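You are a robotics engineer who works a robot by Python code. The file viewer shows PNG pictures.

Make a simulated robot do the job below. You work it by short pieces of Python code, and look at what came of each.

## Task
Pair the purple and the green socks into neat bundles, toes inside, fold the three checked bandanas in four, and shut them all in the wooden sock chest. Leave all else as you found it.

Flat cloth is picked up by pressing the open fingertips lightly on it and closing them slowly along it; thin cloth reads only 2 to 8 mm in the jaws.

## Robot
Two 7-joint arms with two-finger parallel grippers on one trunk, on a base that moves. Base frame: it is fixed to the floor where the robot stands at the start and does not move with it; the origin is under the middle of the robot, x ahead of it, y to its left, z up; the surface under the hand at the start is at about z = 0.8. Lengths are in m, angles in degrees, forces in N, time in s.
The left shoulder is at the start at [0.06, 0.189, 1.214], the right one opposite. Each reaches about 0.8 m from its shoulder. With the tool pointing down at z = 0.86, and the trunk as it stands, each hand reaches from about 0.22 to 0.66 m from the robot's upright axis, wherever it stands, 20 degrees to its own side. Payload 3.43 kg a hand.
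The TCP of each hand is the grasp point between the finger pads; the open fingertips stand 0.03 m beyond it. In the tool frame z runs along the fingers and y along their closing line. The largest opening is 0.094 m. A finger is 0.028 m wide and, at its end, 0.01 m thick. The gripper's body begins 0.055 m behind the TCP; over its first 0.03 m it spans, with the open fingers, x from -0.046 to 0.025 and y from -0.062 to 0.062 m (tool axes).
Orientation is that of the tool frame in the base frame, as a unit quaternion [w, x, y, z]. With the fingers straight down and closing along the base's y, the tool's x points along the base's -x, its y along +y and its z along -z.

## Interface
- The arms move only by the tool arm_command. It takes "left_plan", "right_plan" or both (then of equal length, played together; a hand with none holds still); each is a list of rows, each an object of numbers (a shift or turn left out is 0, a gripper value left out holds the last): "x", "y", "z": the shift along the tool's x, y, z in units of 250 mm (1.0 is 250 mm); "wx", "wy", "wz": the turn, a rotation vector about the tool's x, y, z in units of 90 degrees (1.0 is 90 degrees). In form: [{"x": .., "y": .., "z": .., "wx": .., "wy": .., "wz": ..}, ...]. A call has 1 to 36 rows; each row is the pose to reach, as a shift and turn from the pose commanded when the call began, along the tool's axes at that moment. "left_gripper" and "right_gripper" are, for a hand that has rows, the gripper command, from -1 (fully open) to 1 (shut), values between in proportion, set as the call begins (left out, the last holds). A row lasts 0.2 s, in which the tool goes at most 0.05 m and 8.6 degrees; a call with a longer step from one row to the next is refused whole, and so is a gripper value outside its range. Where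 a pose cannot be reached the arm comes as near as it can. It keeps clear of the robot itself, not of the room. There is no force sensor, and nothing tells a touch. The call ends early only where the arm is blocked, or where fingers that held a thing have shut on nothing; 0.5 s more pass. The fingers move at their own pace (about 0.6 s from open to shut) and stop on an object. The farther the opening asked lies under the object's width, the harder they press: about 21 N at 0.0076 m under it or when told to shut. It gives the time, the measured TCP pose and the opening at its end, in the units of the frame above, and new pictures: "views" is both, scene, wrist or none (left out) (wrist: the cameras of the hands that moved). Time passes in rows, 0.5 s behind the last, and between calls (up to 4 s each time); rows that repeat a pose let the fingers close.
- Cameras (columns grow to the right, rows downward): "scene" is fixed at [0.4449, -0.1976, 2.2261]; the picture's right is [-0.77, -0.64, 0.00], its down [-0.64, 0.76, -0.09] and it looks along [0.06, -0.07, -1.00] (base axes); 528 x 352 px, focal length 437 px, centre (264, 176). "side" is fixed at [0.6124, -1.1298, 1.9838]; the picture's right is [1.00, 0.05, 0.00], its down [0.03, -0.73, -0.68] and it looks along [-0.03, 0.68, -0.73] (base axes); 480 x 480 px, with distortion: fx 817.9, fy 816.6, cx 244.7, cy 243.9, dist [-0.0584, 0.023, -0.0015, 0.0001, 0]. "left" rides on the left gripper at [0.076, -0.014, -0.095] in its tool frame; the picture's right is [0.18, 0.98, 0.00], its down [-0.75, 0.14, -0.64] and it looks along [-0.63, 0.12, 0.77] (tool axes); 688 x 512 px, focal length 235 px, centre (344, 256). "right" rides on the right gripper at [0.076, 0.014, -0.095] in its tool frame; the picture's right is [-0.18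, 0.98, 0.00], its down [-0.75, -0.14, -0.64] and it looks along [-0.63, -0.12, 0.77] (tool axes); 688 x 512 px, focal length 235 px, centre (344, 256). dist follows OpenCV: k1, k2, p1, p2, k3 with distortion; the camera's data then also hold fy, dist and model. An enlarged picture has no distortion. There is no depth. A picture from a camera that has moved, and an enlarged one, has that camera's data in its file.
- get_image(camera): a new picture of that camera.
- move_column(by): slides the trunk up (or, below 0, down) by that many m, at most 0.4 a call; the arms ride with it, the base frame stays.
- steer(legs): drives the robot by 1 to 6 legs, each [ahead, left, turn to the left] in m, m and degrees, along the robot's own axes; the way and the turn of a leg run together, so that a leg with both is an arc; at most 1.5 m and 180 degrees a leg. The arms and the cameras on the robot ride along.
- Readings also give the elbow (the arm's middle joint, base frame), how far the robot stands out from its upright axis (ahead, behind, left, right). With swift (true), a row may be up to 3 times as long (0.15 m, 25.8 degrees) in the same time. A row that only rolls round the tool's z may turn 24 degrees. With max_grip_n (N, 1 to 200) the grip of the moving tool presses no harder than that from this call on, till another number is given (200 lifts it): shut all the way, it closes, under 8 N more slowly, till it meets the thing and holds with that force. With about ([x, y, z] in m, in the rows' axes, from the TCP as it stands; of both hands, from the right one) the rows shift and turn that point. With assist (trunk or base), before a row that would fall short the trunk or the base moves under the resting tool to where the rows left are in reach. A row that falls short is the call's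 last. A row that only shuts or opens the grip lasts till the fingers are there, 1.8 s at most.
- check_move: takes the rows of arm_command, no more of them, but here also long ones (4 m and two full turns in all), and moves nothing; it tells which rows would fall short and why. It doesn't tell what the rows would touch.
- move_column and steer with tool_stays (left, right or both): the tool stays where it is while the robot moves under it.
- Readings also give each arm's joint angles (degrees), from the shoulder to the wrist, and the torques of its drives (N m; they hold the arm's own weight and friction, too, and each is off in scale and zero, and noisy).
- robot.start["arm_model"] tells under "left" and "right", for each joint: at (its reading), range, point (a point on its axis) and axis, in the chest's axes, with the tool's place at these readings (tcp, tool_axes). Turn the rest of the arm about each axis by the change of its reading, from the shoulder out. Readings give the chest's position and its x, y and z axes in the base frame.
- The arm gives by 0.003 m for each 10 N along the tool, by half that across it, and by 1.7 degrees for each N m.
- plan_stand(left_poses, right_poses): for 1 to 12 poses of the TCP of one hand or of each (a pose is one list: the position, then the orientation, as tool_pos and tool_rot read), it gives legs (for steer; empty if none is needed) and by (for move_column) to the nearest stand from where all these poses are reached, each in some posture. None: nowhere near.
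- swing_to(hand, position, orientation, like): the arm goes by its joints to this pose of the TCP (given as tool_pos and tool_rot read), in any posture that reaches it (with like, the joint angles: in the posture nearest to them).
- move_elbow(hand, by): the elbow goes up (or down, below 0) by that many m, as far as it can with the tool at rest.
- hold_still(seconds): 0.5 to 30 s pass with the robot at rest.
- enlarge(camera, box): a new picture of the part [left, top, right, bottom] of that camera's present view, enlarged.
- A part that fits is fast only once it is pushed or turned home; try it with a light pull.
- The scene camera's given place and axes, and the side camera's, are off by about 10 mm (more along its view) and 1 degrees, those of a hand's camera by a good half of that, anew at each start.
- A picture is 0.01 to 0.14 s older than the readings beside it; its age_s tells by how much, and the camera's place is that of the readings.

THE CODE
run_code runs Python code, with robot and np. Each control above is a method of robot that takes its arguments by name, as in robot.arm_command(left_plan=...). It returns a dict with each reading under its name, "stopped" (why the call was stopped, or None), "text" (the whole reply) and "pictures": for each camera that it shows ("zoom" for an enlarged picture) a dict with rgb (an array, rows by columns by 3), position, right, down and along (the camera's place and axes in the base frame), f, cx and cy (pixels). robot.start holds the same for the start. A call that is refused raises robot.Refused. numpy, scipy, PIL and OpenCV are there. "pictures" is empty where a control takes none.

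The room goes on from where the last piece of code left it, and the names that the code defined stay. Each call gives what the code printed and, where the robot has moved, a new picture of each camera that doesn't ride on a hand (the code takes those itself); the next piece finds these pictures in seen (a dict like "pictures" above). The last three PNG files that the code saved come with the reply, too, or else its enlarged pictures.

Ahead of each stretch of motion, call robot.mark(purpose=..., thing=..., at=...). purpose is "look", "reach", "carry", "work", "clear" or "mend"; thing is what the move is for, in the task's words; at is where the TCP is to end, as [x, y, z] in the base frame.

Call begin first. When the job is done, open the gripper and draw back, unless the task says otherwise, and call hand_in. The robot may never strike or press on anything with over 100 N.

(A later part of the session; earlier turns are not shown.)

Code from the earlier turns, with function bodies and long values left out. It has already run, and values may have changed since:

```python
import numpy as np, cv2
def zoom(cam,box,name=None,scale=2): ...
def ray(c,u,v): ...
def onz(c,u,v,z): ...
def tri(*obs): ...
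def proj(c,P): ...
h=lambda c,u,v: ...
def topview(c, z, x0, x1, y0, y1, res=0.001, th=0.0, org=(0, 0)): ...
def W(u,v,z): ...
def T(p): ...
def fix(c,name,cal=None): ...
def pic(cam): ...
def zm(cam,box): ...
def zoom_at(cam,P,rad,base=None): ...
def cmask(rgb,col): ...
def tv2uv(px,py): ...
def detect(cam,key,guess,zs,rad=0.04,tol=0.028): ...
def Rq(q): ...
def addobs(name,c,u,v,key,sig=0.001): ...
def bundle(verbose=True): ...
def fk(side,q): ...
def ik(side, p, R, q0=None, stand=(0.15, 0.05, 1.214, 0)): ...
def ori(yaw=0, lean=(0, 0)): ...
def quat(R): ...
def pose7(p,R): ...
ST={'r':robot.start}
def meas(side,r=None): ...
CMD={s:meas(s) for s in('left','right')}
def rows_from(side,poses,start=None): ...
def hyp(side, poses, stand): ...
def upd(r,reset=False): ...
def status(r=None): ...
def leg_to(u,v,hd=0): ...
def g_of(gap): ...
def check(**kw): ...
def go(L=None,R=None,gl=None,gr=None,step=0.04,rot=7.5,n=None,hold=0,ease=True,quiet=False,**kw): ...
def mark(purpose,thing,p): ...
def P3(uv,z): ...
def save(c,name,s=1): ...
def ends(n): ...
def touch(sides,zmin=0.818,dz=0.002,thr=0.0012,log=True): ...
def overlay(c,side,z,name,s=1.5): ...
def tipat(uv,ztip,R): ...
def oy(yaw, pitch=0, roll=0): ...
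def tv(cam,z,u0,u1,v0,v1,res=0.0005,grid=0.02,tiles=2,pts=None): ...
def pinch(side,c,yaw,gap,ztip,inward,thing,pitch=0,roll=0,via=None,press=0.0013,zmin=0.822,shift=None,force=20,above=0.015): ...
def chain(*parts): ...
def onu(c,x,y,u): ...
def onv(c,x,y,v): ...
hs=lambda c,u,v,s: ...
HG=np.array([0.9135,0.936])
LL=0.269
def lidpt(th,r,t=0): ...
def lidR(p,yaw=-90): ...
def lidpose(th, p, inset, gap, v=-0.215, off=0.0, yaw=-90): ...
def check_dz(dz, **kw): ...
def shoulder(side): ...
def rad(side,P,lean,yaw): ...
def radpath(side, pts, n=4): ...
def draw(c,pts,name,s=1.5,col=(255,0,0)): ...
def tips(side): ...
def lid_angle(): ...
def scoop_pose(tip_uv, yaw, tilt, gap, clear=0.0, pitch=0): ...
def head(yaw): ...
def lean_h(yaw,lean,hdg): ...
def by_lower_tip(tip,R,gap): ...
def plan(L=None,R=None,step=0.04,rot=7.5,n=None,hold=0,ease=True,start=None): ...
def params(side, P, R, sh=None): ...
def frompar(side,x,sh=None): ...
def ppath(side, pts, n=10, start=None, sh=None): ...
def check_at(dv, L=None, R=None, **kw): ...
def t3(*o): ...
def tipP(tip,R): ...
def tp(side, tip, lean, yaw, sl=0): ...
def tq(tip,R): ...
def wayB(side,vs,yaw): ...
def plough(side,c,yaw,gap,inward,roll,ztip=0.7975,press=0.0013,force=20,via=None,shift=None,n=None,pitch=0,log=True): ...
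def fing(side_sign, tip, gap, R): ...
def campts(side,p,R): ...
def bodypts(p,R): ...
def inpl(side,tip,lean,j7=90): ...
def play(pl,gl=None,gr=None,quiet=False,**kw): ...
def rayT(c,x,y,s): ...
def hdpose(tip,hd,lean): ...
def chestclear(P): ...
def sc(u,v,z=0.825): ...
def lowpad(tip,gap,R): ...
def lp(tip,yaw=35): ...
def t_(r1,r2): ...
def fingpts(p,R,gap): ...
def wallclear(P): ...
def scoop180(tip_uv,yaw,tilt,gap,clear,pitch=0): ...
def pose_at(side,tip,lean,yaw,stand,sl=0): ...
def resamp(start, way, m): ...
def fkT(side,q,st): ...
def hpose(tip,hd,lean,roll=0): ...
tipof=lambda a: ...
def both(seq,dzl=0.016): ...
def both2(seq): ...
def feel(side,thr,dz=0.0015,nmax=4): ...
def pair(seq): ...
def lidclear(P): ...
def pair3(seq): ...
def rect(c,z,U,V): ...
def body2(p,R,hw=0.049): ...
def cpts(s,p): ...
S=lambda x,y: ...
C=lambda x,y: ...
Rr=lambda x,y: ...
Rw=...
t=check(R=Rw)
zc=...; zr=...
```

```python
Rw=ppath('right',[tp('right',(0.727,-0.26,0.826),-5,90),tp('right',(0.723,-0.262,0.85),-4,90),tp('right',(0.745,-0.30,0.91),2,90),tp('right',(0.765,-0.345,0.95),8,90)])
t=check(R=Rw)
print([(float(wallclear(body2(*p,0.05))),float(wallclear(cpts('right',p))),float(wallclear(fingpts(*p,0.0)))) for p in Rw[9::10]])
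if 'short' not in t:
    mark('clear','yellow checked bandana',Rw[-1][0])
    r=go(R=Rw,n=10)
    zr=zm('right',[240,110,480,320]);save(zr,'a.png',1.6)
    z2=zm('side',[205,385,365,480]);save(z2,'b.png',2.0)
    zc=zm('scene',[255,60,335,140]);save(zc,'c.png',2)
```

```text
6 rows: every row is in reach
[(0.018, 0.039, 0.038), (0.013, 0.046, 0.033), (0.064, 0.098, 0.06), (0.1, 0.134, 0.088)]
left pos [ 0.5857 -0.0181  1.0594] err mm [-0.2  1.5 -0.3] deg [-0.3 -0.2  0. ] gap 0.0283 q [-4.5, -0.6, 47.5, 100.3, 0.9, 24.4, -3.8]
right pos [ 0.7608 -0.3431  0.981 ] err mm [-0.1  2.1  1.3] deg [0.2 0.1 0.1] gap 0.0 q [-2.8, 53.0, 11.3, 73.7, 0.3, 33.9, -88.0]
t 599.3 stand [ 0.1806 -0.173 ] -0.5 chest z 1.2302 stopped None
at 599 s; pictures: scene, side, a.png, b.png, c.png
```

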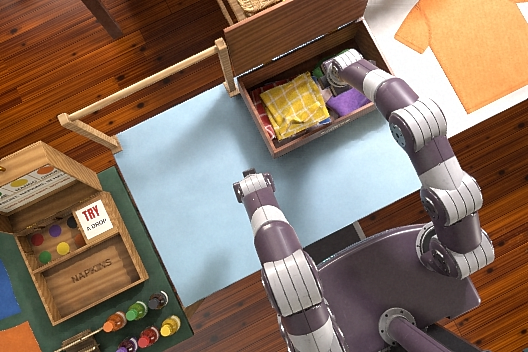

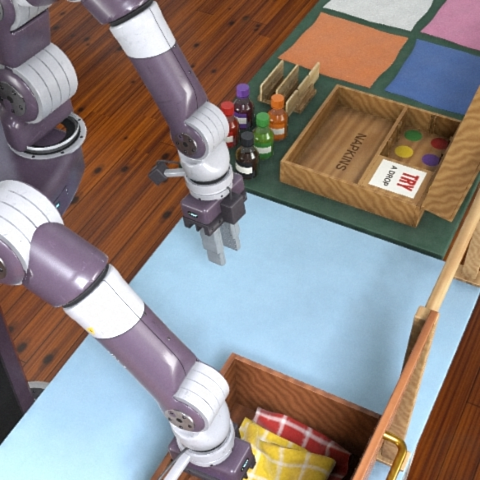

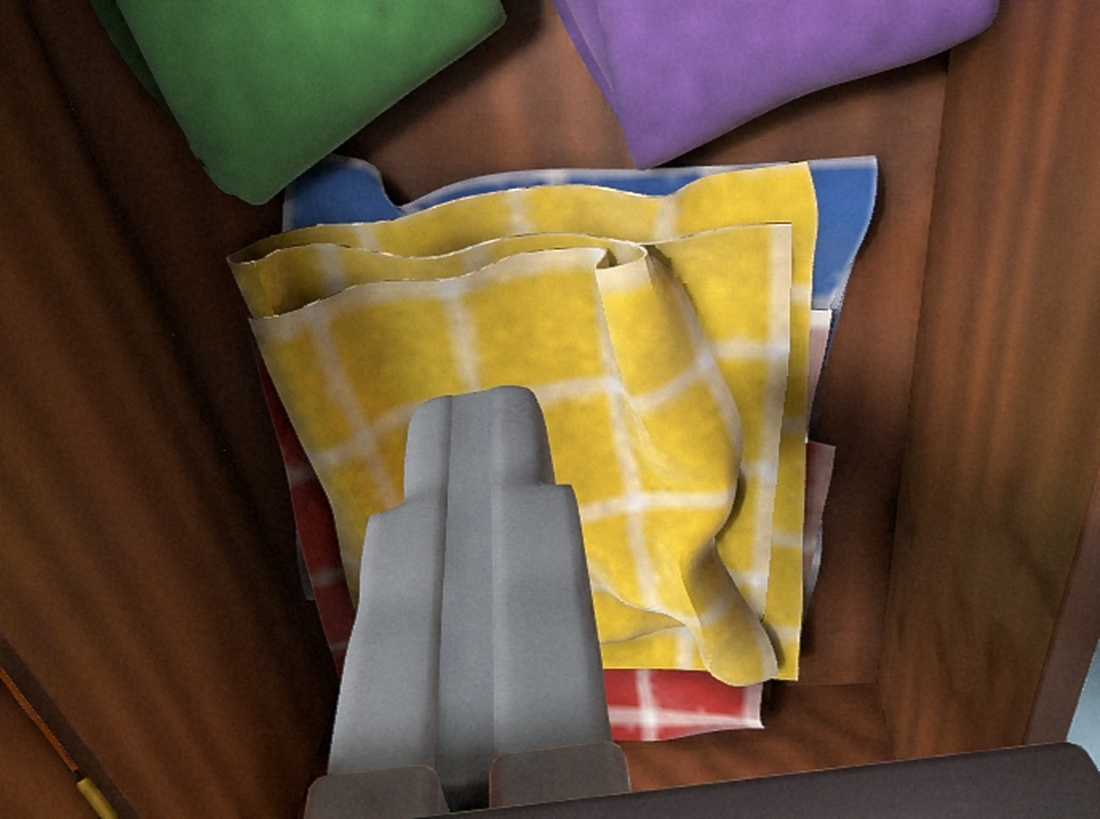

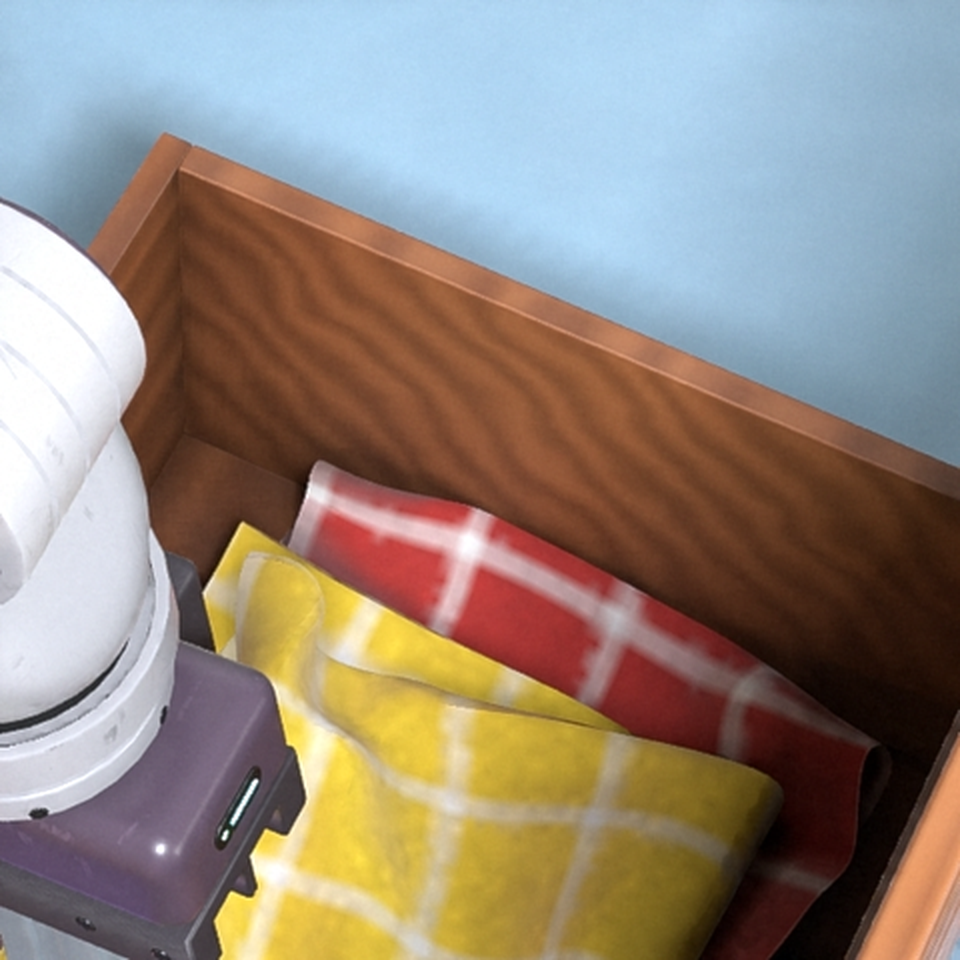

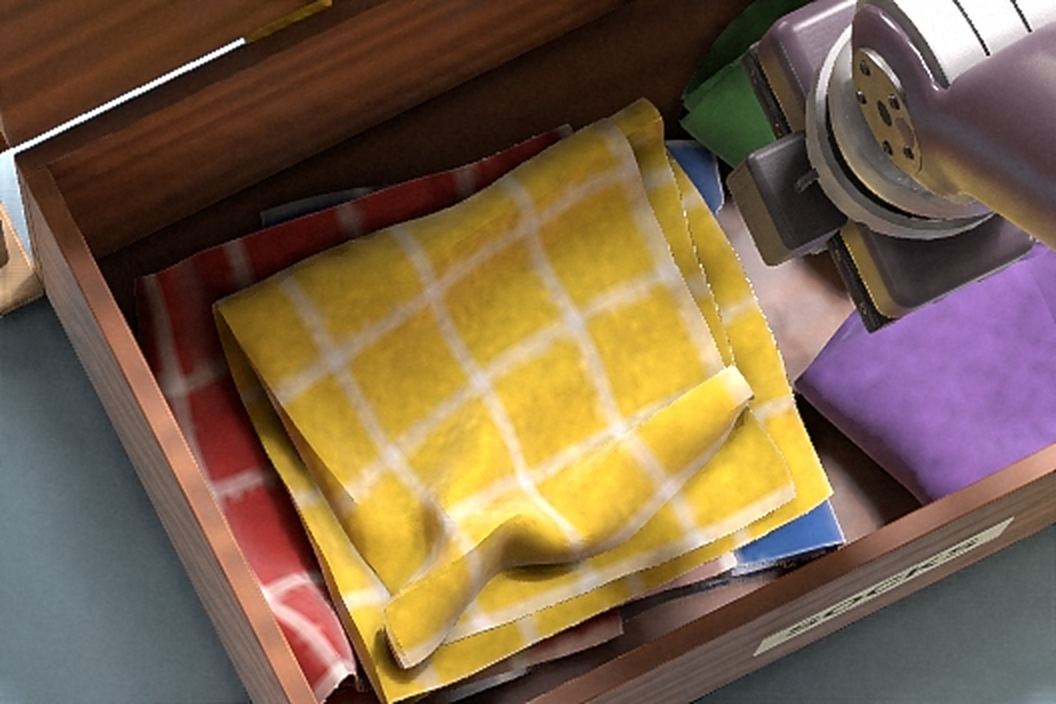

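```python
z3=zm('right',[355,150,425,215]);save(z3,'a.png',1.5)
z4=zm('scene',[298,93,322,120]);save(z4,'b.png',2)
z5=zm('right',[355,210,435,295]);save(z5,'c.png',1.5)
C=lambda x,y:hs(zc,x,y,2);Rr=lambda x,y:hs(zr,x,y,1.6)
print('roll far',t3(C(735,367),Rr(597,270)),'roll near',t3(C(752,397),Rr(648,252)),'stripeC end',t3(C(672,495),Rr(708,362)),'left end',t3(C(408,666),Rr(778,675)),'left top',t3(C(388,608),Rr(715,675)))
print('fold L',t3(C(215,303),hs(z2,778,787,2)),'fold R',t3(C(645,98),Rr(228,260)),'near L',t3(C(390,703),Rr(798,680),hs(z2,243,522,2)))
```

```text
roll far (array([ 0.7541, -0.3264,  0.8415]), array([1., 1.])) roll near (array([ 0.7414, -0.3278,  0.8378]), array([0.4, 0.4])) stripeC end (array([ 0.7256, -0.2875,  0.8251]), array([1.9, 1.9])) left end (array([ 0.7076, -0.1701,  0.8438]), array([0.8, 0.8])) left top (array([ 0.7295, -0.173 ,  0.8456]), array([0.8, 0.8]))
fold L (array([ 0.8588, -0.1681,  0.8396]), array([0.1, 0.1])) fold R (array([ 0.8565, -0.3427,  0.8407]), array([1.2, 1.2])) near L (array([ 0.6999, -0.1592,  0.836 ]), array([1.1, 0.9, 0.7]))
at 599 s; pictures: a.png, b.png, c.png
```

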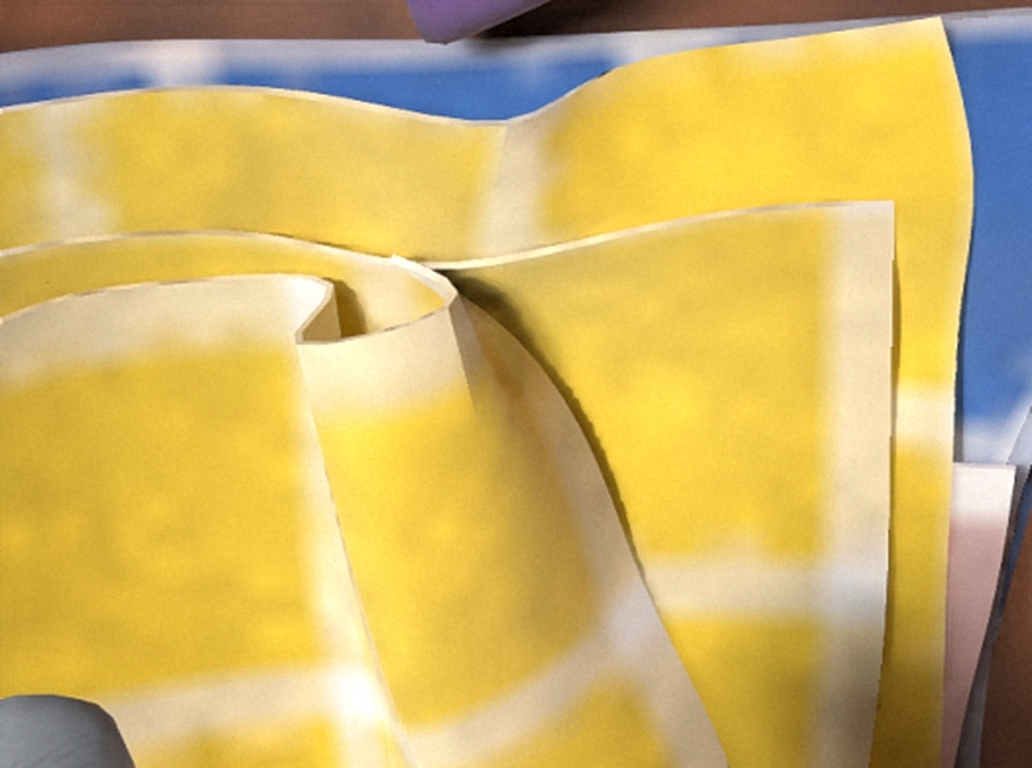

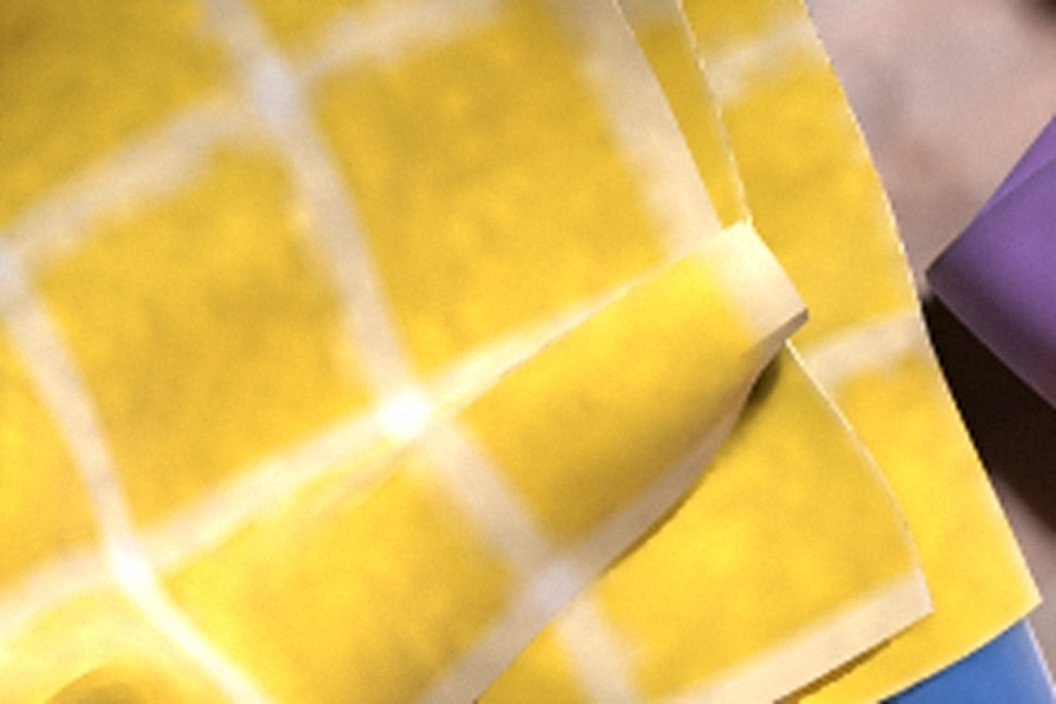

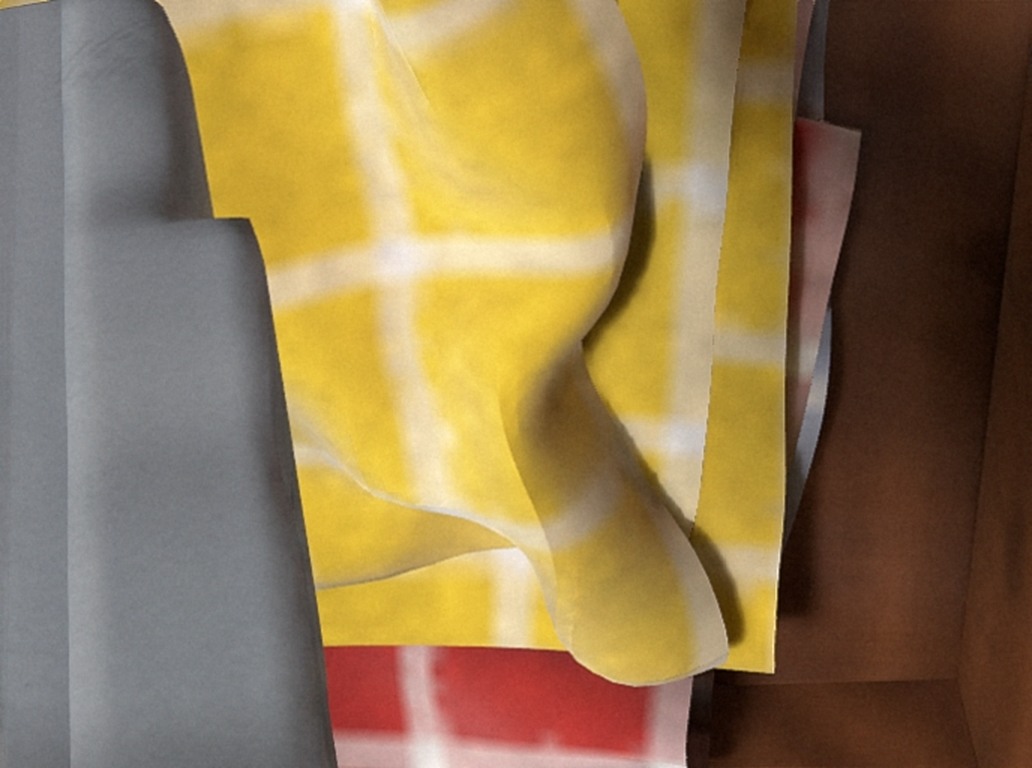

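```python
Rw=ppath('right',[tp('right',(0.752,-0.325,0.88),2,90),tp('right',(0.749,-0.32,0.829),0,90)])
t=check(R=Rw)
if 'short' not in t:
    mark('reach','yellow checked bandana',Rw[-1][0])
    r=go(R=Rw,gr=0.034,n=7)
    zr=zm('right',[270,150,440,300]);save(zr,'a.png',1.5)
```

```text
4 rows: every row is in reach
left pos [ 0.5854 -0.018   1.0595] err mm [-0.4  1.6 -0.2] deg [-0.3 -0.2  0. ] gap 0.0283 q [-4.5, -0.6, 47.5, 100.4, 0.8, 24.4, -3.8]
right pos [ 0.7489 -0.3181  0.8593] err mm [-0.1  1.9  0.3] deg [ 0.1 -0.2  0.2] gap 0.0341 q [-5.7, 74.1, 9.8, 57.8, 0.1, 37.9, -85.0]
t 601.3 stand [ 0.1806 -0.173 ] -0.5 chest z 1.2302 stopped None
at 601 s; pictures: scene, side, a.png
```

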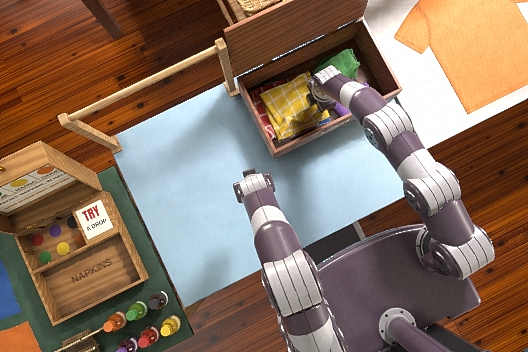

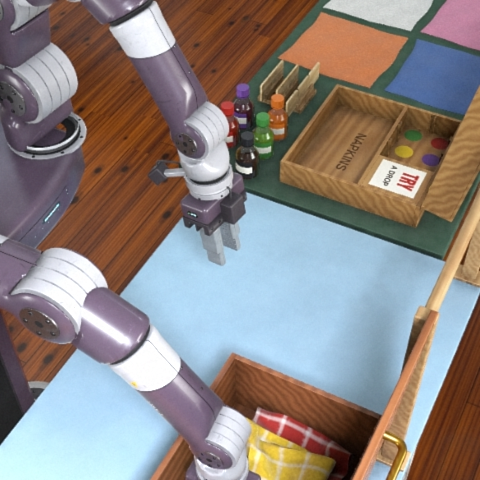

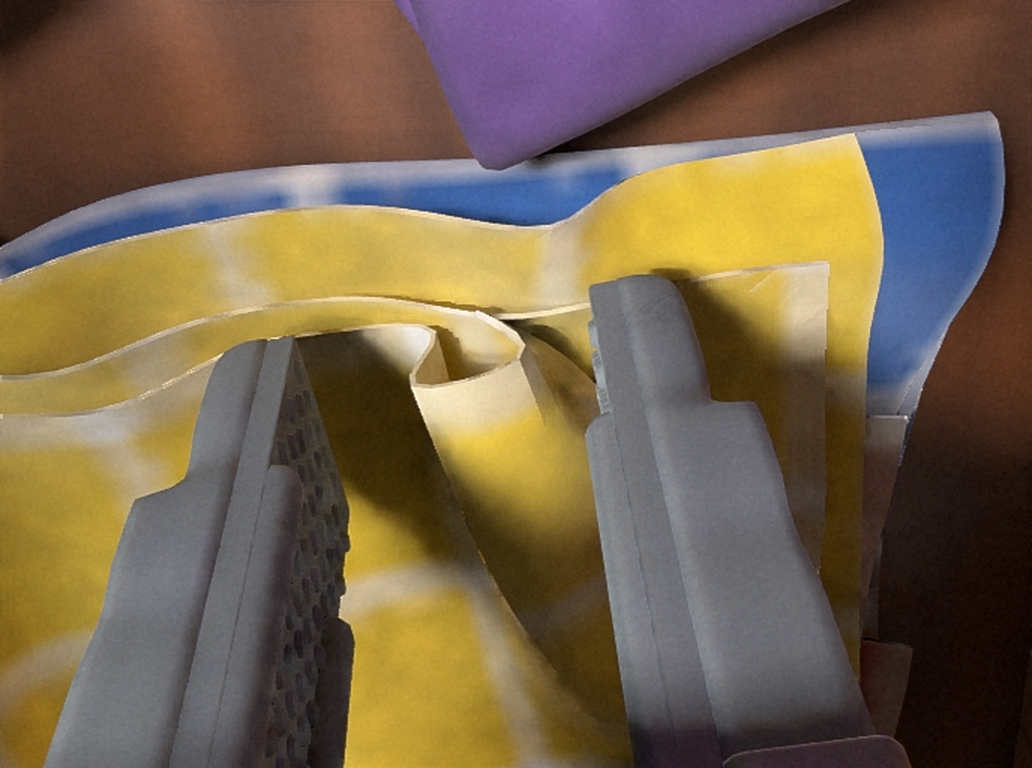

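```python
mark('mend','yellow checked bandana',tp('right',(0.735,-0.32,0.851),2,90)[0])
r=play({'right':[CMD['right']]*2},None,0.0,True,max_grip_n=7)
print(r['right_finger_gap'])
Rw=ppath('right',[tp('right',(0.746,-0.32,0.843),1,90),tp('right',(0.735,-0.32,0.851),2,90)])
r=go(R=Rw,n=4)
zr=zm('right',[220,120,480,320]);save(zr,'a.png',1.5)
zc=zm('scene',[255,60,335,140]);save(zc,'c.png',2)
```

```text
0.0022
left pos [ 0.5855 -0.018   1.0594] err mm [-0.3  1.6 -0.3] deg [-0.3 -0.2  0. ] gap 0.0283 q [-4.5, -0.6, 47.5, 100.3, 0.9, 24.4, -3.8]
right pos [ 0.7338 -0.3185  0.8815] err mm [-0.1  1.6  0.5] deg [-0.1 -0.1  0.1] gap 0.0022 q [-5.9, 65.5, 13.7, 66.7, -0.4, 31.9, -84.3]
t 605.4 stand [ 0.1806 -0.173 ] -0.5 chest z 1.2302 stopped None
at 605 s; pictures: scene, side, a.png, c.png
```

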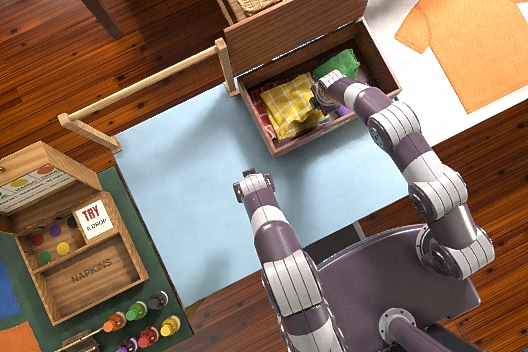

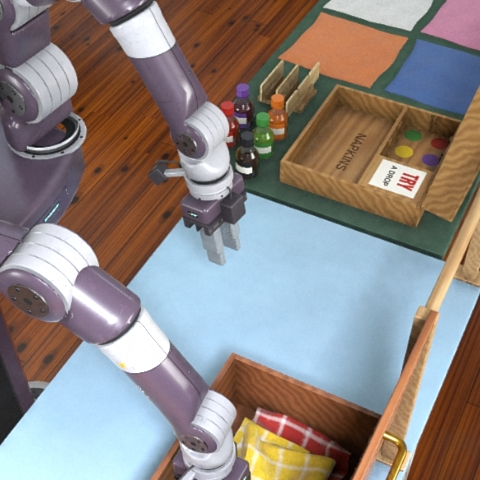

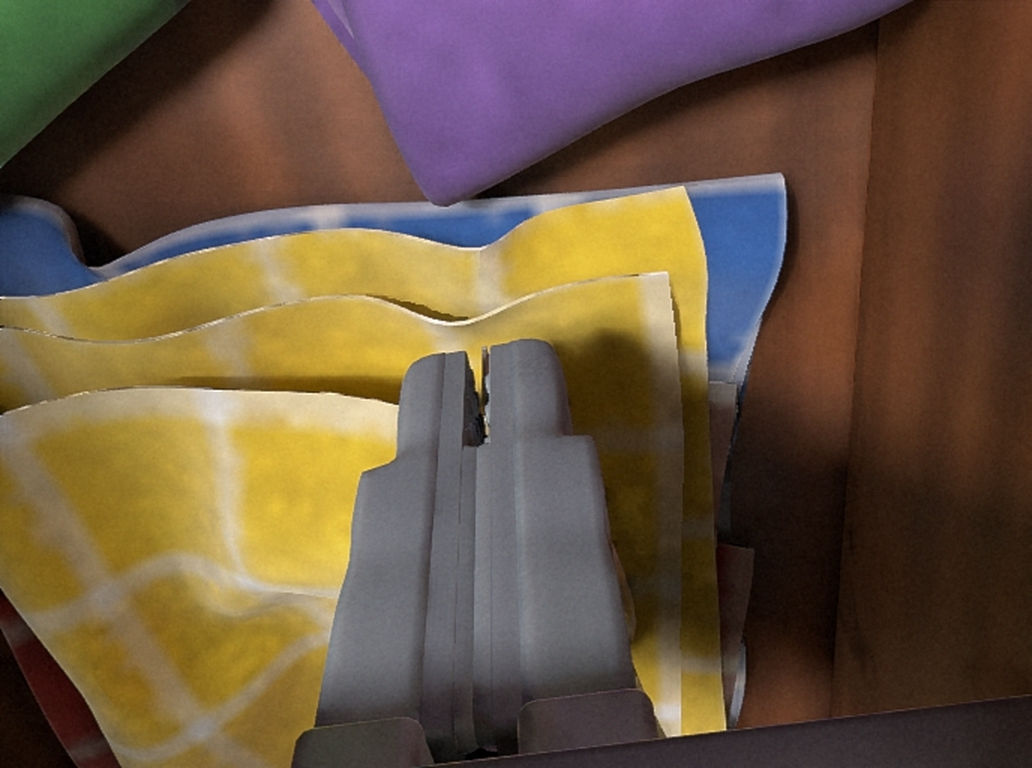

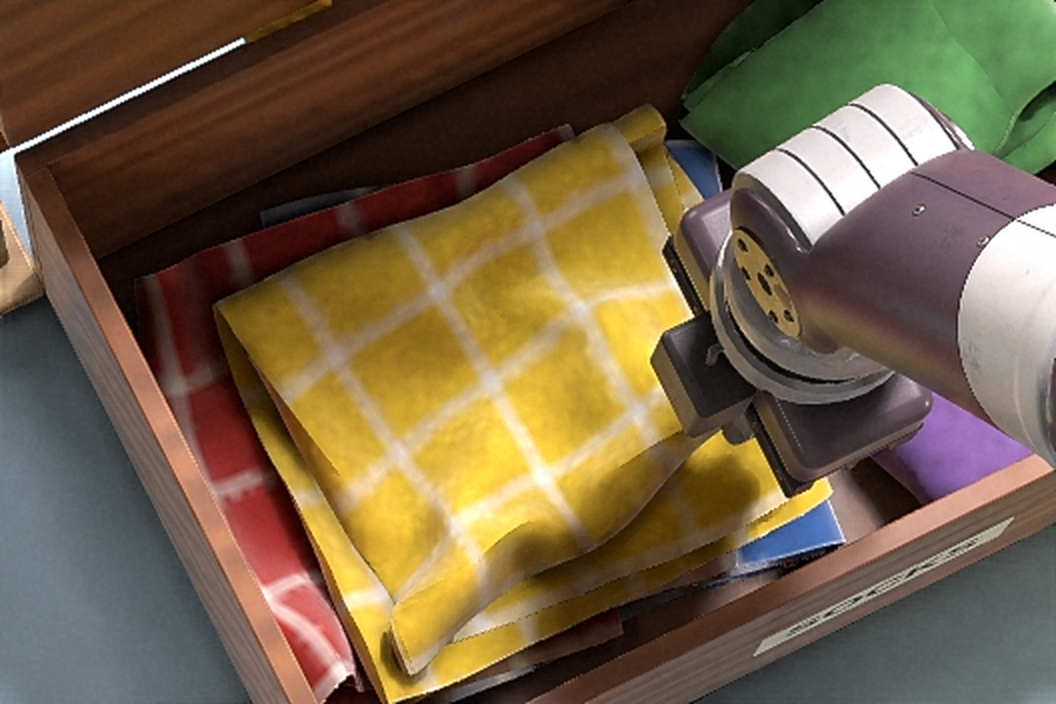

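```python
Rw=ppath('right',[tp('right',(0.735,-0.32,0.856),1,90),tp('right',(0.737,-0.323,0.885),2,90),tp('right',(0.755,-0.36,0.965),10,90)])
t=check(R=Rw)
print([(float(wallclear(body2(*p,0.05))),float(wallclear(fingpts(*p,0.04)))) for p in Rw[4::5]])
if 'short' not in t:
    mark('clear','yellow checked bandana',Rw[-1][0])
    pl=plan(R=Rw,n=7);pl['right']=[CMD['right']]*3+pl['right']
    r=play(pl,None,0.04,False,max_grip_n=20)
    zr=zm('right',[240,110,480,320]);save(zr,'a.png',1.6)
    zc=zm('scene',[255,60,335,140]);save(zc,'c.png',2)
```

```text
4 rows: every row is in reach
[(0.017, 0.017), (0.018, 0.018), (0.026, 0.026), (0.038, 0.028), (0.074, 0.041), (0.108, 0.064)]
left pos [ 0.5856 -0.0181  1.0594] err mm [-0.3  1.5 -0.3] deg [-0.3 -0.2  0. ] gap 0.0283 q [-4.5, -0.5, 47.5, 100.3, 0.9, 24.4, -3.8]
right pos [ 0.7503 -0.3583  0.9954] err mm [0.6 1.7 0.9] deg [-0.2  0.1  0.2] gap 0.0402 q [-1.3, 47.3, 14.4, 78.2, -0.5, 30.1, -88.9]
t 608.1 stand [ 0.1806 -0.173 ] -0.5 chest z 1.2302 stopped None
at 608 s; pictures: scene, side, a.png, c.png
```

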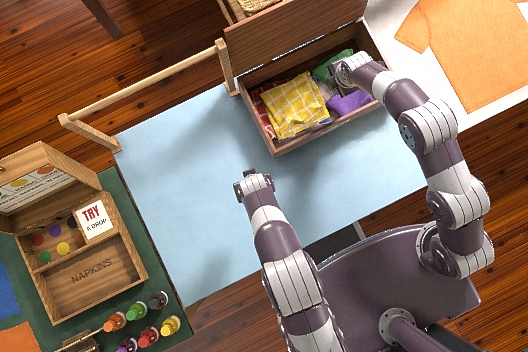

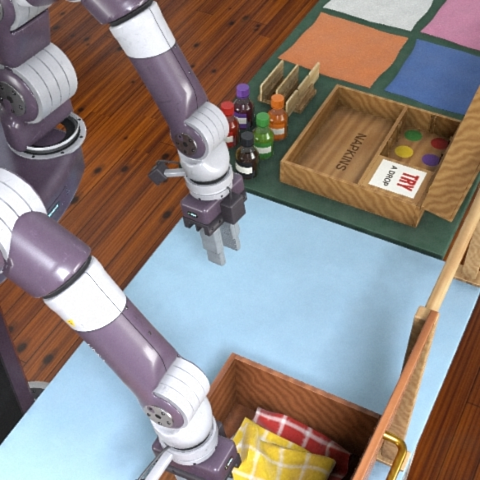

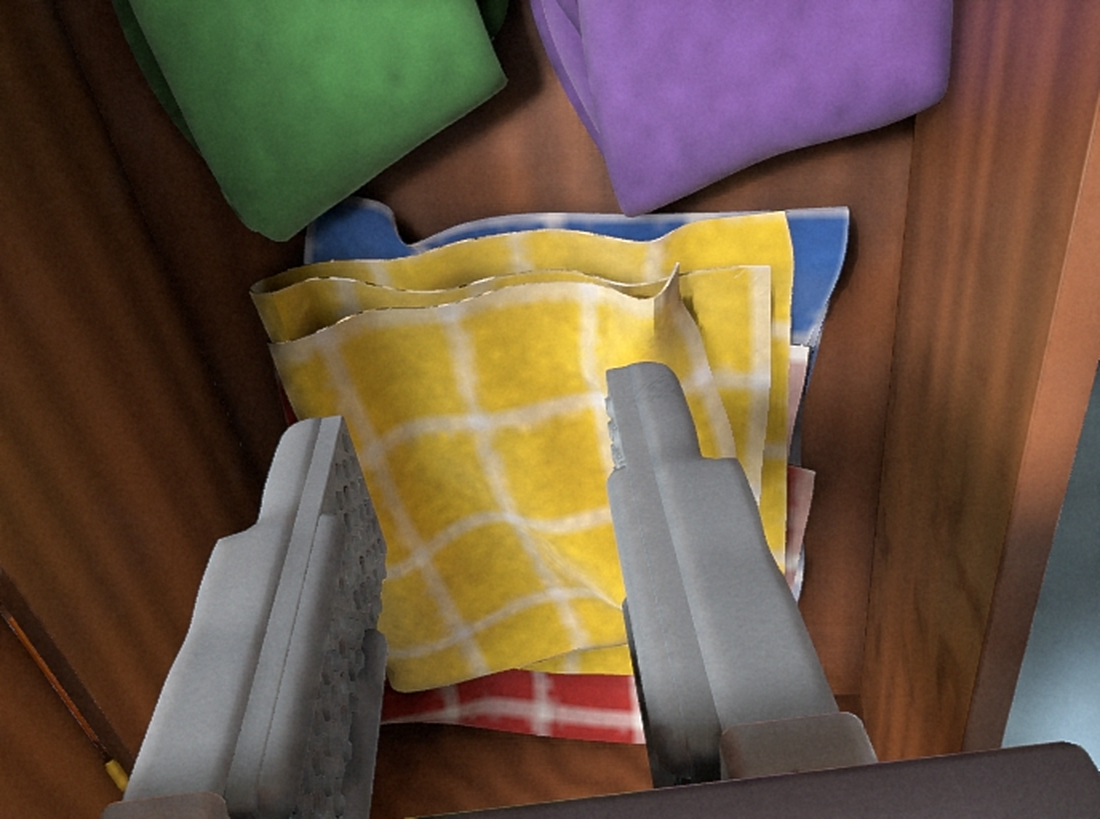

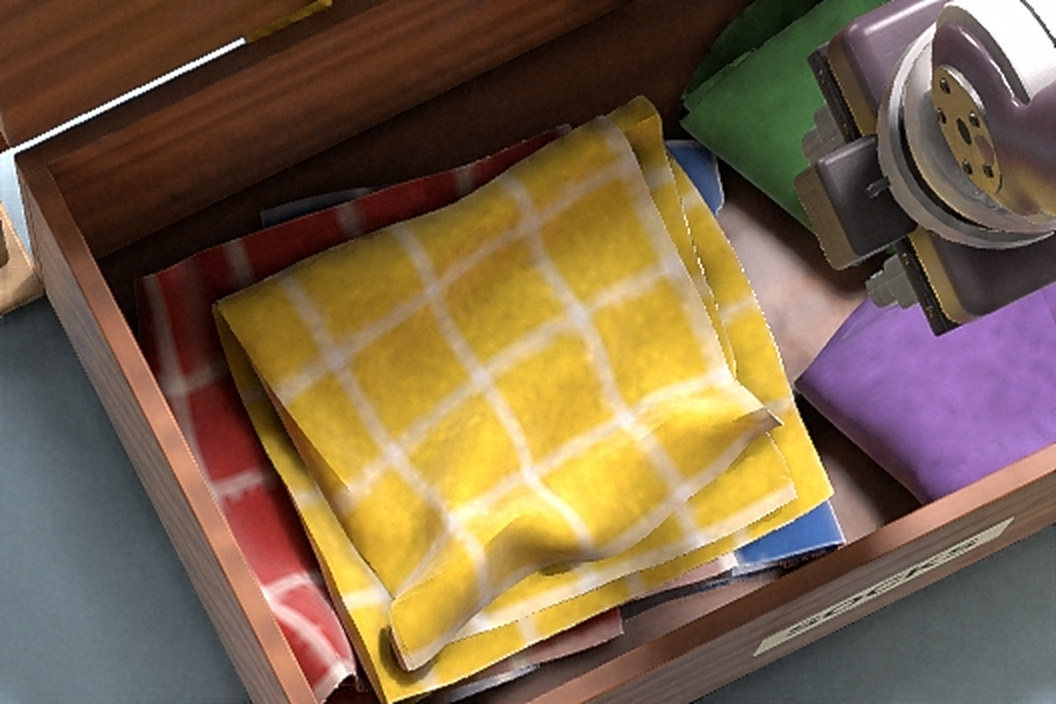

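```python
zr=zm('right',[150,0,560,260]);save(zr,'a.png',1.6)
zc=zm('scene',[205,0,425,170]);save(zc,'b.png',2)
zs=zm('side',[330,260,480,480]);save(zs,'c.png',1.8)
print(HG,LL)
```

```text
[0.9135 0.936 ] 0.269
at 608 s; pictures: a.png, b.png, c.png
```

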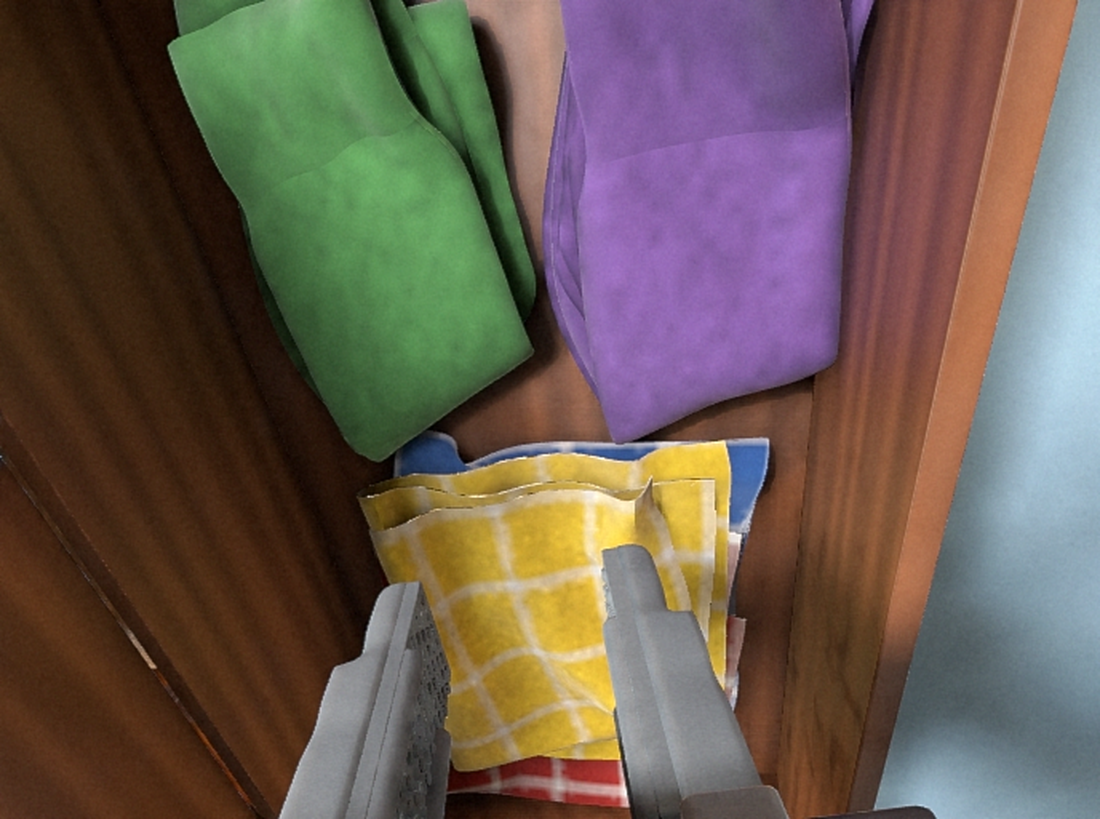

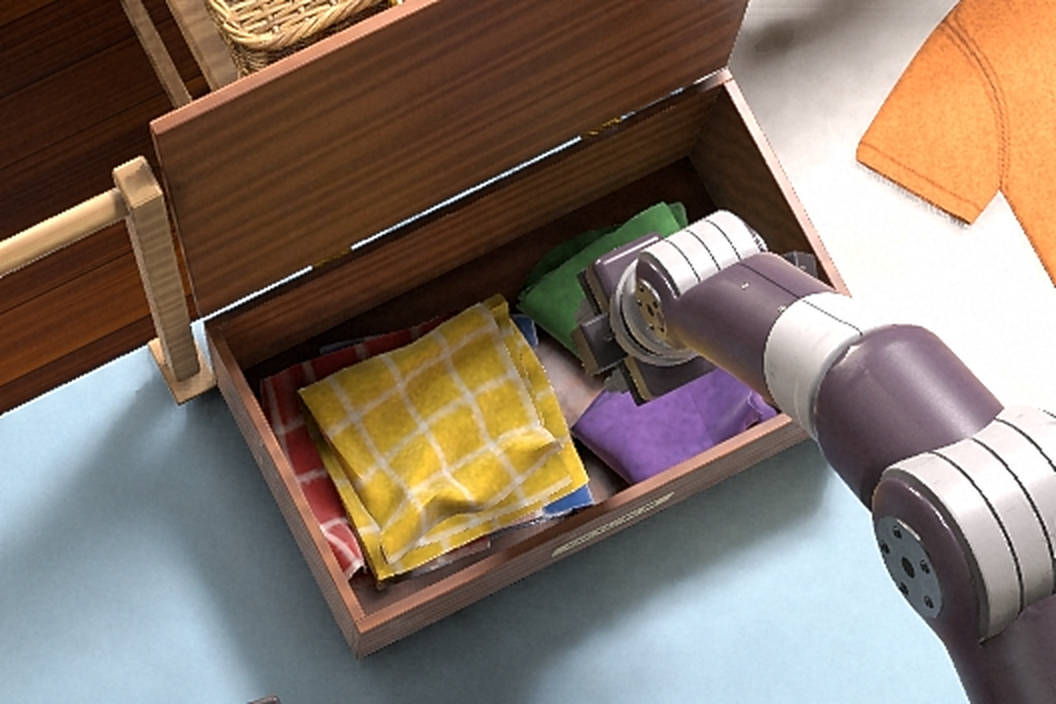

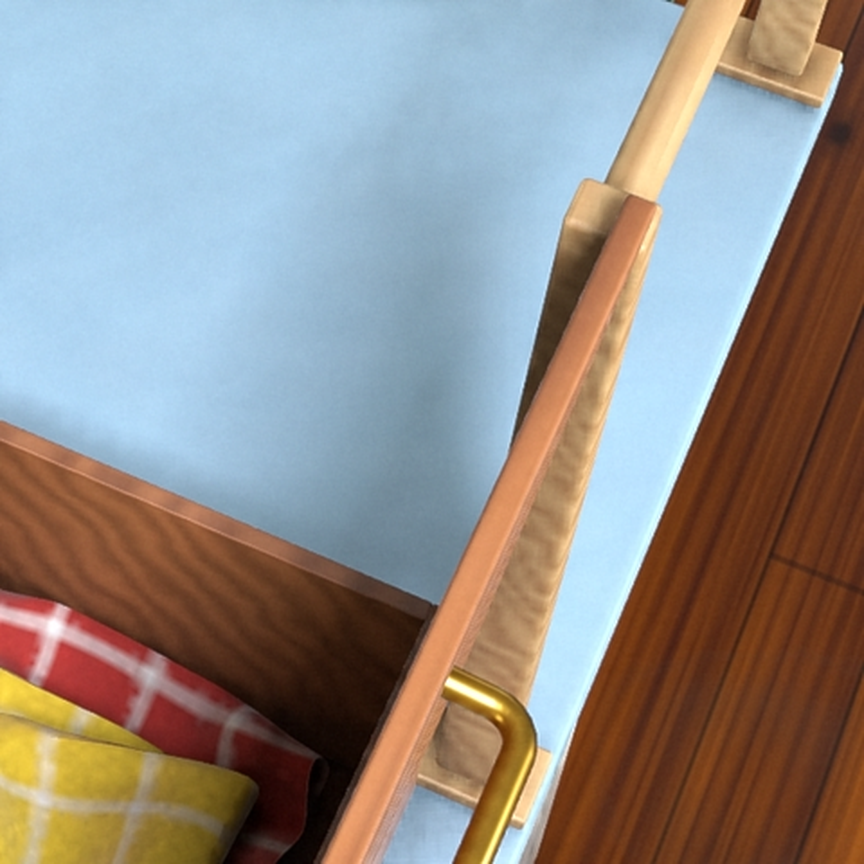

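```python
z6=zm('scene',[228,22,252,46]);save(z6,'a.png',1.5)
z7=zm('side',[425,298,460,333]);save(z7,'b.png',1.2)
print('inner',t3(hs(zc,156,134,2),hs(zs,628,196,1.8)),'outer',t3(hs(zc,150,123,2),hs(zs,657,204,1.8)))
print('model',lidpt(95,LL,0),lidpt(95,LL,0.011))
print('hinge L',t3(hs(zc,203,320,2),hs(zs,435,604,1.8)))
for p in [(447,682),(520,725)]:
    o,d=rayT(zs,*p,1.8);print([(o+d*(z-o[2])/d[2]).round(3).tolist() for z in (1.15,1.17,1.19)])
status()
```

```text
inner (array([ 0.9355, -0.1177,  1.1985]), array([0., 0.])) outer (array([ 0.9439, -0.1171,  1.1984]), array([0.8, 0.8]))
model [0.9369 1.204 ] [0.9479 1.203 ]
hinge L (array([ 0.9067, -0.1193,  0.9393]), array([3.3, 3.3]))
[[0.941, -0.274, 1.15], [0.943, -0.286, 1.17], [0.945, -0.298, 1.19]]
[[0.965, -0.278, 1.15], [0.966, -0.29, 1.17], [0.968, -0.301, 1.19]]
left pos [ 0.5856 -0.0181  1.0594] err mm [-0.3  1.5 -0.3] deg [-0.3 -0.2  0. ] gap 0.0283 q [-4.5, -0.5, 47.5, 100.3, 0.9, 24.4, -3.8]
right pos [ 0.7503 -0.3583  0.9954] err mm [0.6 1.7 0.9] deg [-0.2  0.1  0.2] gap 0.0402 q [-1.3, 47.3, 14.4, 78.2, -0.5, 30.1, -88.9]
t 608.1 stand [ 0.1806 -0.173 ] -0.5 chest z 1.2302 stopped None
at 608 s; pictures: a.png, b.png
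```

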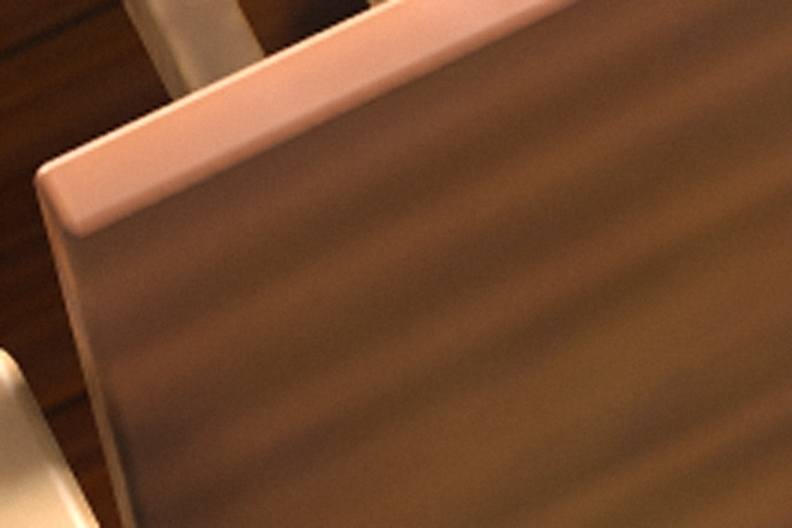

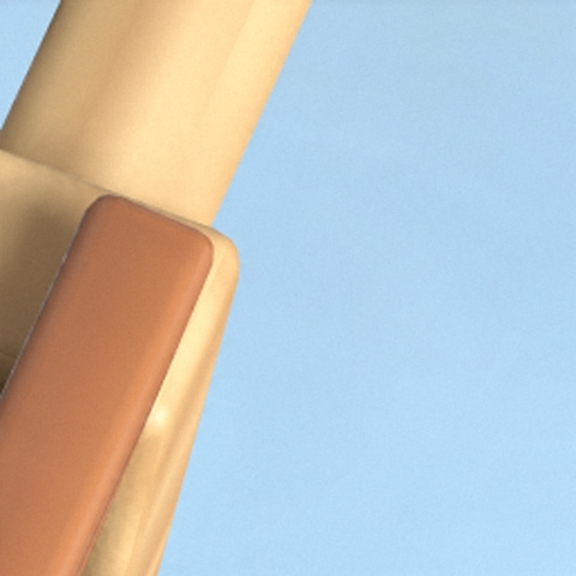

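```python
TL=0.010;VG=-0.41
def hook(th,p,d=0.024,clr=0.0,gap=0.075,back=0.0,LLx=None):
    # far finger's inner face on the lid's outer edge corner (clr above it), its tip d beyond the corner
    a=np.radians(p);zf=np.array([np.sin(a),-np.cos(a)]);up=np.array([np.cos(a),np.sin(a)])
    c=lidpt(th,LLx or LL,TL)+up*(clr-gap/2)+zf*(d-0.03-back)
    return np.array([c[0],VG,c[1]]),lidR(p,90)
def neartip(pose,gap,th):
    p,R=pose;q=p+R@[0,0,0.03];a=np.arctan2(R[0,2],-R[2,2]);up=np.array([np.cos(a),np.sin(a)])
    n=np.array([q[0],q[2]])-up*gap/2-HG;t=np.radians(th)
    return round(LL-n@[-np.cos(t),np.sin(t)],4),round(-(n@[np.sin(t),np.cos(t)]),4)
st=(0.1806,-0.173,1.2302,0)
q=np.array(ST['r']['right_joint angles'])
pre=hook(95,52,clr=0.008,back=0.06);print(pre[0],neartip(hook(95,52,clr=0.008),0.075,95))
A=ppath('right',[tp('right',(0.80,-0.385,1.07),28,90),tp('right',(0.855,-0.405,1.17),44,90),pre])
for p in A[4::5]:
    q,e=ik('right',*p,q,stand=st);print('A',p[0].round(3),q.round(0),round(e,4),lidclear(np.r_[bodypts(*p),fingpts(*p,0.075)]))
for th,pp in [(95,52),(85,53),(75,55),(65,58),(50,62),(35,67),(20,72),(10,75),(0,78)]:
    P=hook(th,pp);q,e=ik('right',*P,q,stand=st);print(th,P[0].round(3),q.round(0),round(e,4),neartip(P,0.075,th))
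```

```text
[ 0.8767 -0.41    1.2205] (np.float64(0.0693), np.float64(0.0064))
A [ 0.766 -0.373  1.046] [  1.  41.  14.  83.   0.  23. -92.] 0.0 0.101
A [ 0.786 -0.384  1.096] [  3.  35.  13.  86.   1.  18. -93.] 0.0 0.085
A [ 0.807 -0.395  1.147] [  3.  32.  12.  86.   1.  15. -94.] 0.0 0.069
A [ 0.834 -0.404  1.192] [  4.  31.  10.  83.   2.  11. -96.] 0.0 0.047
A [ 0.853 -0.407  1.207] [   5.   32.   10.   80.   10.   10. -104.] 0.0 0.031
A [ 0.877 -0.41   1.22 ] [   6.   33.   13.   73.   27.   10. -121.] 0.0 0.01
95 [ 0.919 -0.41   1.177] [   5.   46.   10.   62.   23.   11. -116.] 0.0 (np.float64(0.076), np.float64(0.0107))
85 [ 0.873 -0.41   1.179] [   6.   25.   39.   58.   41.    7. -134.] 0.0 (np.float64(0.0718), np.float64(0.0223))
75 [ 0.827 -0.41   1.171] [   7.    4.   71.   46.   51.    7. -145.] 0.0 (np.float64(0.0666), np.float64(0.032))
65 [ 0.784 -0.41   1.155] [   7.  -13.   94.   40.   77.    6. -171.] 0.0016 (np.float64(0.061), np.float64(0.0398))
50 [ 0.725 -0.41   1.118] [   8.  -17.   94.   50.   77.    6. -171.] 0.043 (np.float64(0.0503), np.float64(0.0505))
35 [ 0.679 -0.41   1.066] [   7.  -17.   94.   57.   77.    3. -171.] 0.0855 (np.float64(0.0391), np.float64(0.0584))
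20 [ 0.647 -0.41   1.004] [   6.  -17.   94.   64.   77.    0. -171.] 0.1251 (np.float64(0.0266), np.float64(0.0641))
10 [ 0.635 -0.41   0.958] [ 14.  20.  94.  69. -14. -78. -91.] 0.0 (np.float64(0.0174), np.float64(0.0668))
0 [ 0.631 -0.41   0.911] [ 14.  40.  89.  59. -14. -86. -92.] 0.0 (np.float64(0.0079), np.float64(0.0684))
at 608 s; pictures: none, as the robot has not moved
```

```python
VG=-0.405
def hk(th,p,**kw):
    P,R=hook(th,p,**kw);return inpl('right',P+0.03*R[:,2],p,-90)
q=np.array(ST['r']['right_joint angles'])
A=ppath('right',[inpl('right',(0.80,-0.385,1.07),27,-90),inpl('right',(0.855,-0.40,1.17),42,-90),hk(95,50,clr=0.008,back=0.06)])
check(R=A)
for p in A[4::5]:
    q,e=ik('right',*p,q,stand=st);print('A',p[0].round(3),q.round(0),round(e,4),lidclear(np.r_[bodypts(*p),fingpts(*p,0.075)]))
B=ppath('right',[hk(95,50,clr=0.008),hk(95,50),hk(85,52),hk(75,55),hk(65,58),hk(50,62),hk(35,67),hk(20,72),hk(10,75),hk(0,78)],start=A[-1])
for p in B[4::5]:
    q,e=ik('right',*p,q,stand=st);print('B',p[0].round(3),q.round(0),round(e,4),p[1][:,2].round(2),p[1][:,1].round(2))
check(R=A+B)
```

```text
8 rows: every row is in reach
A [ 0.767 -0.374  1.046] [  1.  41.  13.  83.   0.  24. -91.] 0.0 0.101
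A [ 0.786 -0.385  1.097] [  3.  36.  12.  85.   1.  20. -91.] 0.0 0.084
A [ 0.808 -0.392  1.147] [  3.  33.  11.  85.   1.  17. -91.] 0.0 0.068
A [ 0.835 -0.399  1.192] [  4.  32.   9.  82.   1.  15. -91.] 0.0 0.046
A [ 0.854 -0.401  1.209] [  4.  34.   8.  79.   1.  14. -92.] 0.0 0.029
A [ 0.877 -0.404  1.223] [  4.  36.   7.  75.   2.  12. -92.] 0.0 0.008
B [ 0.915 -0.404  1.205] [  4.  45.   8.  61.   1.  17. -91.] 0.0 [ 0.76 -0.04 -0.64] [-0.64  0.04 -0.77]
B [ 0.923 -0.404  1.184] [  4.  48.   8.  59.   1.  15. -91.] 0.0 [ 0.76 -0.04 -0.64] [-0.64  0.04 -0.77]
B [ 0.922 -0.404  1.181] [  4.  48.   8.  60.   1.  14. -91.] 0.0 [ 0.76 -0.04 -0.64] [-0.64  0.04 -0.77]
B [ 0.918 -0.404  1.178] [  4.  47.   9.  61.   1.  13. -91.] 0.0 [ 0.76 -0.04 -0.64] [-0.64  0.04 -0.77]
B [ 0.897 -0.404  1.179] [  4.  40.  14.  67.   2.   8. -92.] 0.0 [ 0.77 -0.05 -0.63] [-0.63  0.04 -0.77]
B [ 0.872 -0.404  1.179] [  4.  33.  20.  72.   7.   3. -97.] 0.0 [ 0.79 -0.05 -0.62] [-0.61  0.04 -0.79]
B [ 0.85  -0.403  1.176] [  4.  27.  24.  78.  -7.  -3. -84.] 0.0 [ 0.8  -0.05 -0.6 ] [-0.59  0.04 -0.8 ]
B [ 0.827 -0.403  1.171] [  4.  22.  29.  84.  -2.  -9. -88.] 0.0 [ 0.82 -0.05 -0.57] [-0.57  0.04 -0.82]
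B [ 0.805 -0.403  1.164] [  4.  18.  32.  89.  -2. -15. -89.] 0.0 [ 0.83 -0.06 -0.55] [-0.55  0.04 -0.83]
B [ 0.784 -0.403  1.155] [  5.  15.  35.  93.  -1. -21. -89.] 0.0 [ 0.85 -0.06 -0.53] [-0.53  0.04 -0.85]
B [ 0.753 -0.403  1.139] [  5.  11.  40.  99.  -1. -30. -89.] 0.0 [ 0.86 -0.06 -0.5 ] [-0.5   0.04 -0.87]
B [ 0.725 -0.403  1.118] [  5.   9.  45. 104.  -1. -40. -90.] 0.0 [ 0.88 -0.07 -0.47] [-0.47  0.04 -0.88]
B [ 0.7   -0.403  1.094] [  5.  11.  49. 108.  -1. -51. -90.] 0.0 [ 0.9  -0.07 -0.43] [-0.43  0.04 -0.9 ]
B [ 0.679 -0.403  1.066] [  6.  15.  52. 109.  -1. -63. -90.] 0.0 [ 0.92 -0.08 -0.39] [-0.39  0.03 -0.92]
B [ 0.661 -0.402  1.036] [  6.  21.  56. 107.  -1. -74. -90.] 0.0 [ 0.93 -0.08 -0.35] [-0.35  0.03 -0.94]
B [ 0.647 -0.402  1.004] [  6.  29.  60. 103.  -1. -84. -90.] 0.0 [ 0.95 -0.09 -0.31] [-0.31  0.03 -0.95]
B [ 0.64  -0.402  0.981] [  6.  35.  61.  99.  -1. -89. -90.] 0.0 [ 0.95 -0.09 -0.28] [-0.28  0.03 -0.96]
B [ 0.635 -0.402  0.958] [  6.  41.  63.  94.  -1. -93. -90.] 0.0 [ 0.96 -0.09 -0.26] [-0.26  0.02 -0.97]
B [ 0.632 -0.402  0.934] [  6.  48.  63.  89.  -1. -96. -90.] 0.0 [ 0.97 -0.09 -0.23] [-0.23  0.02 -0.97]
B [ 0.631 -0.402  0.911] [  6.  54.  63.  82.  -1. -98. -90.] 0.0 [ 0.97 -0.09 -0.21] [-0.21  0.02 -0.98]
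23 rows: every row is in reach
at 608 s; pictures: scene, side
```

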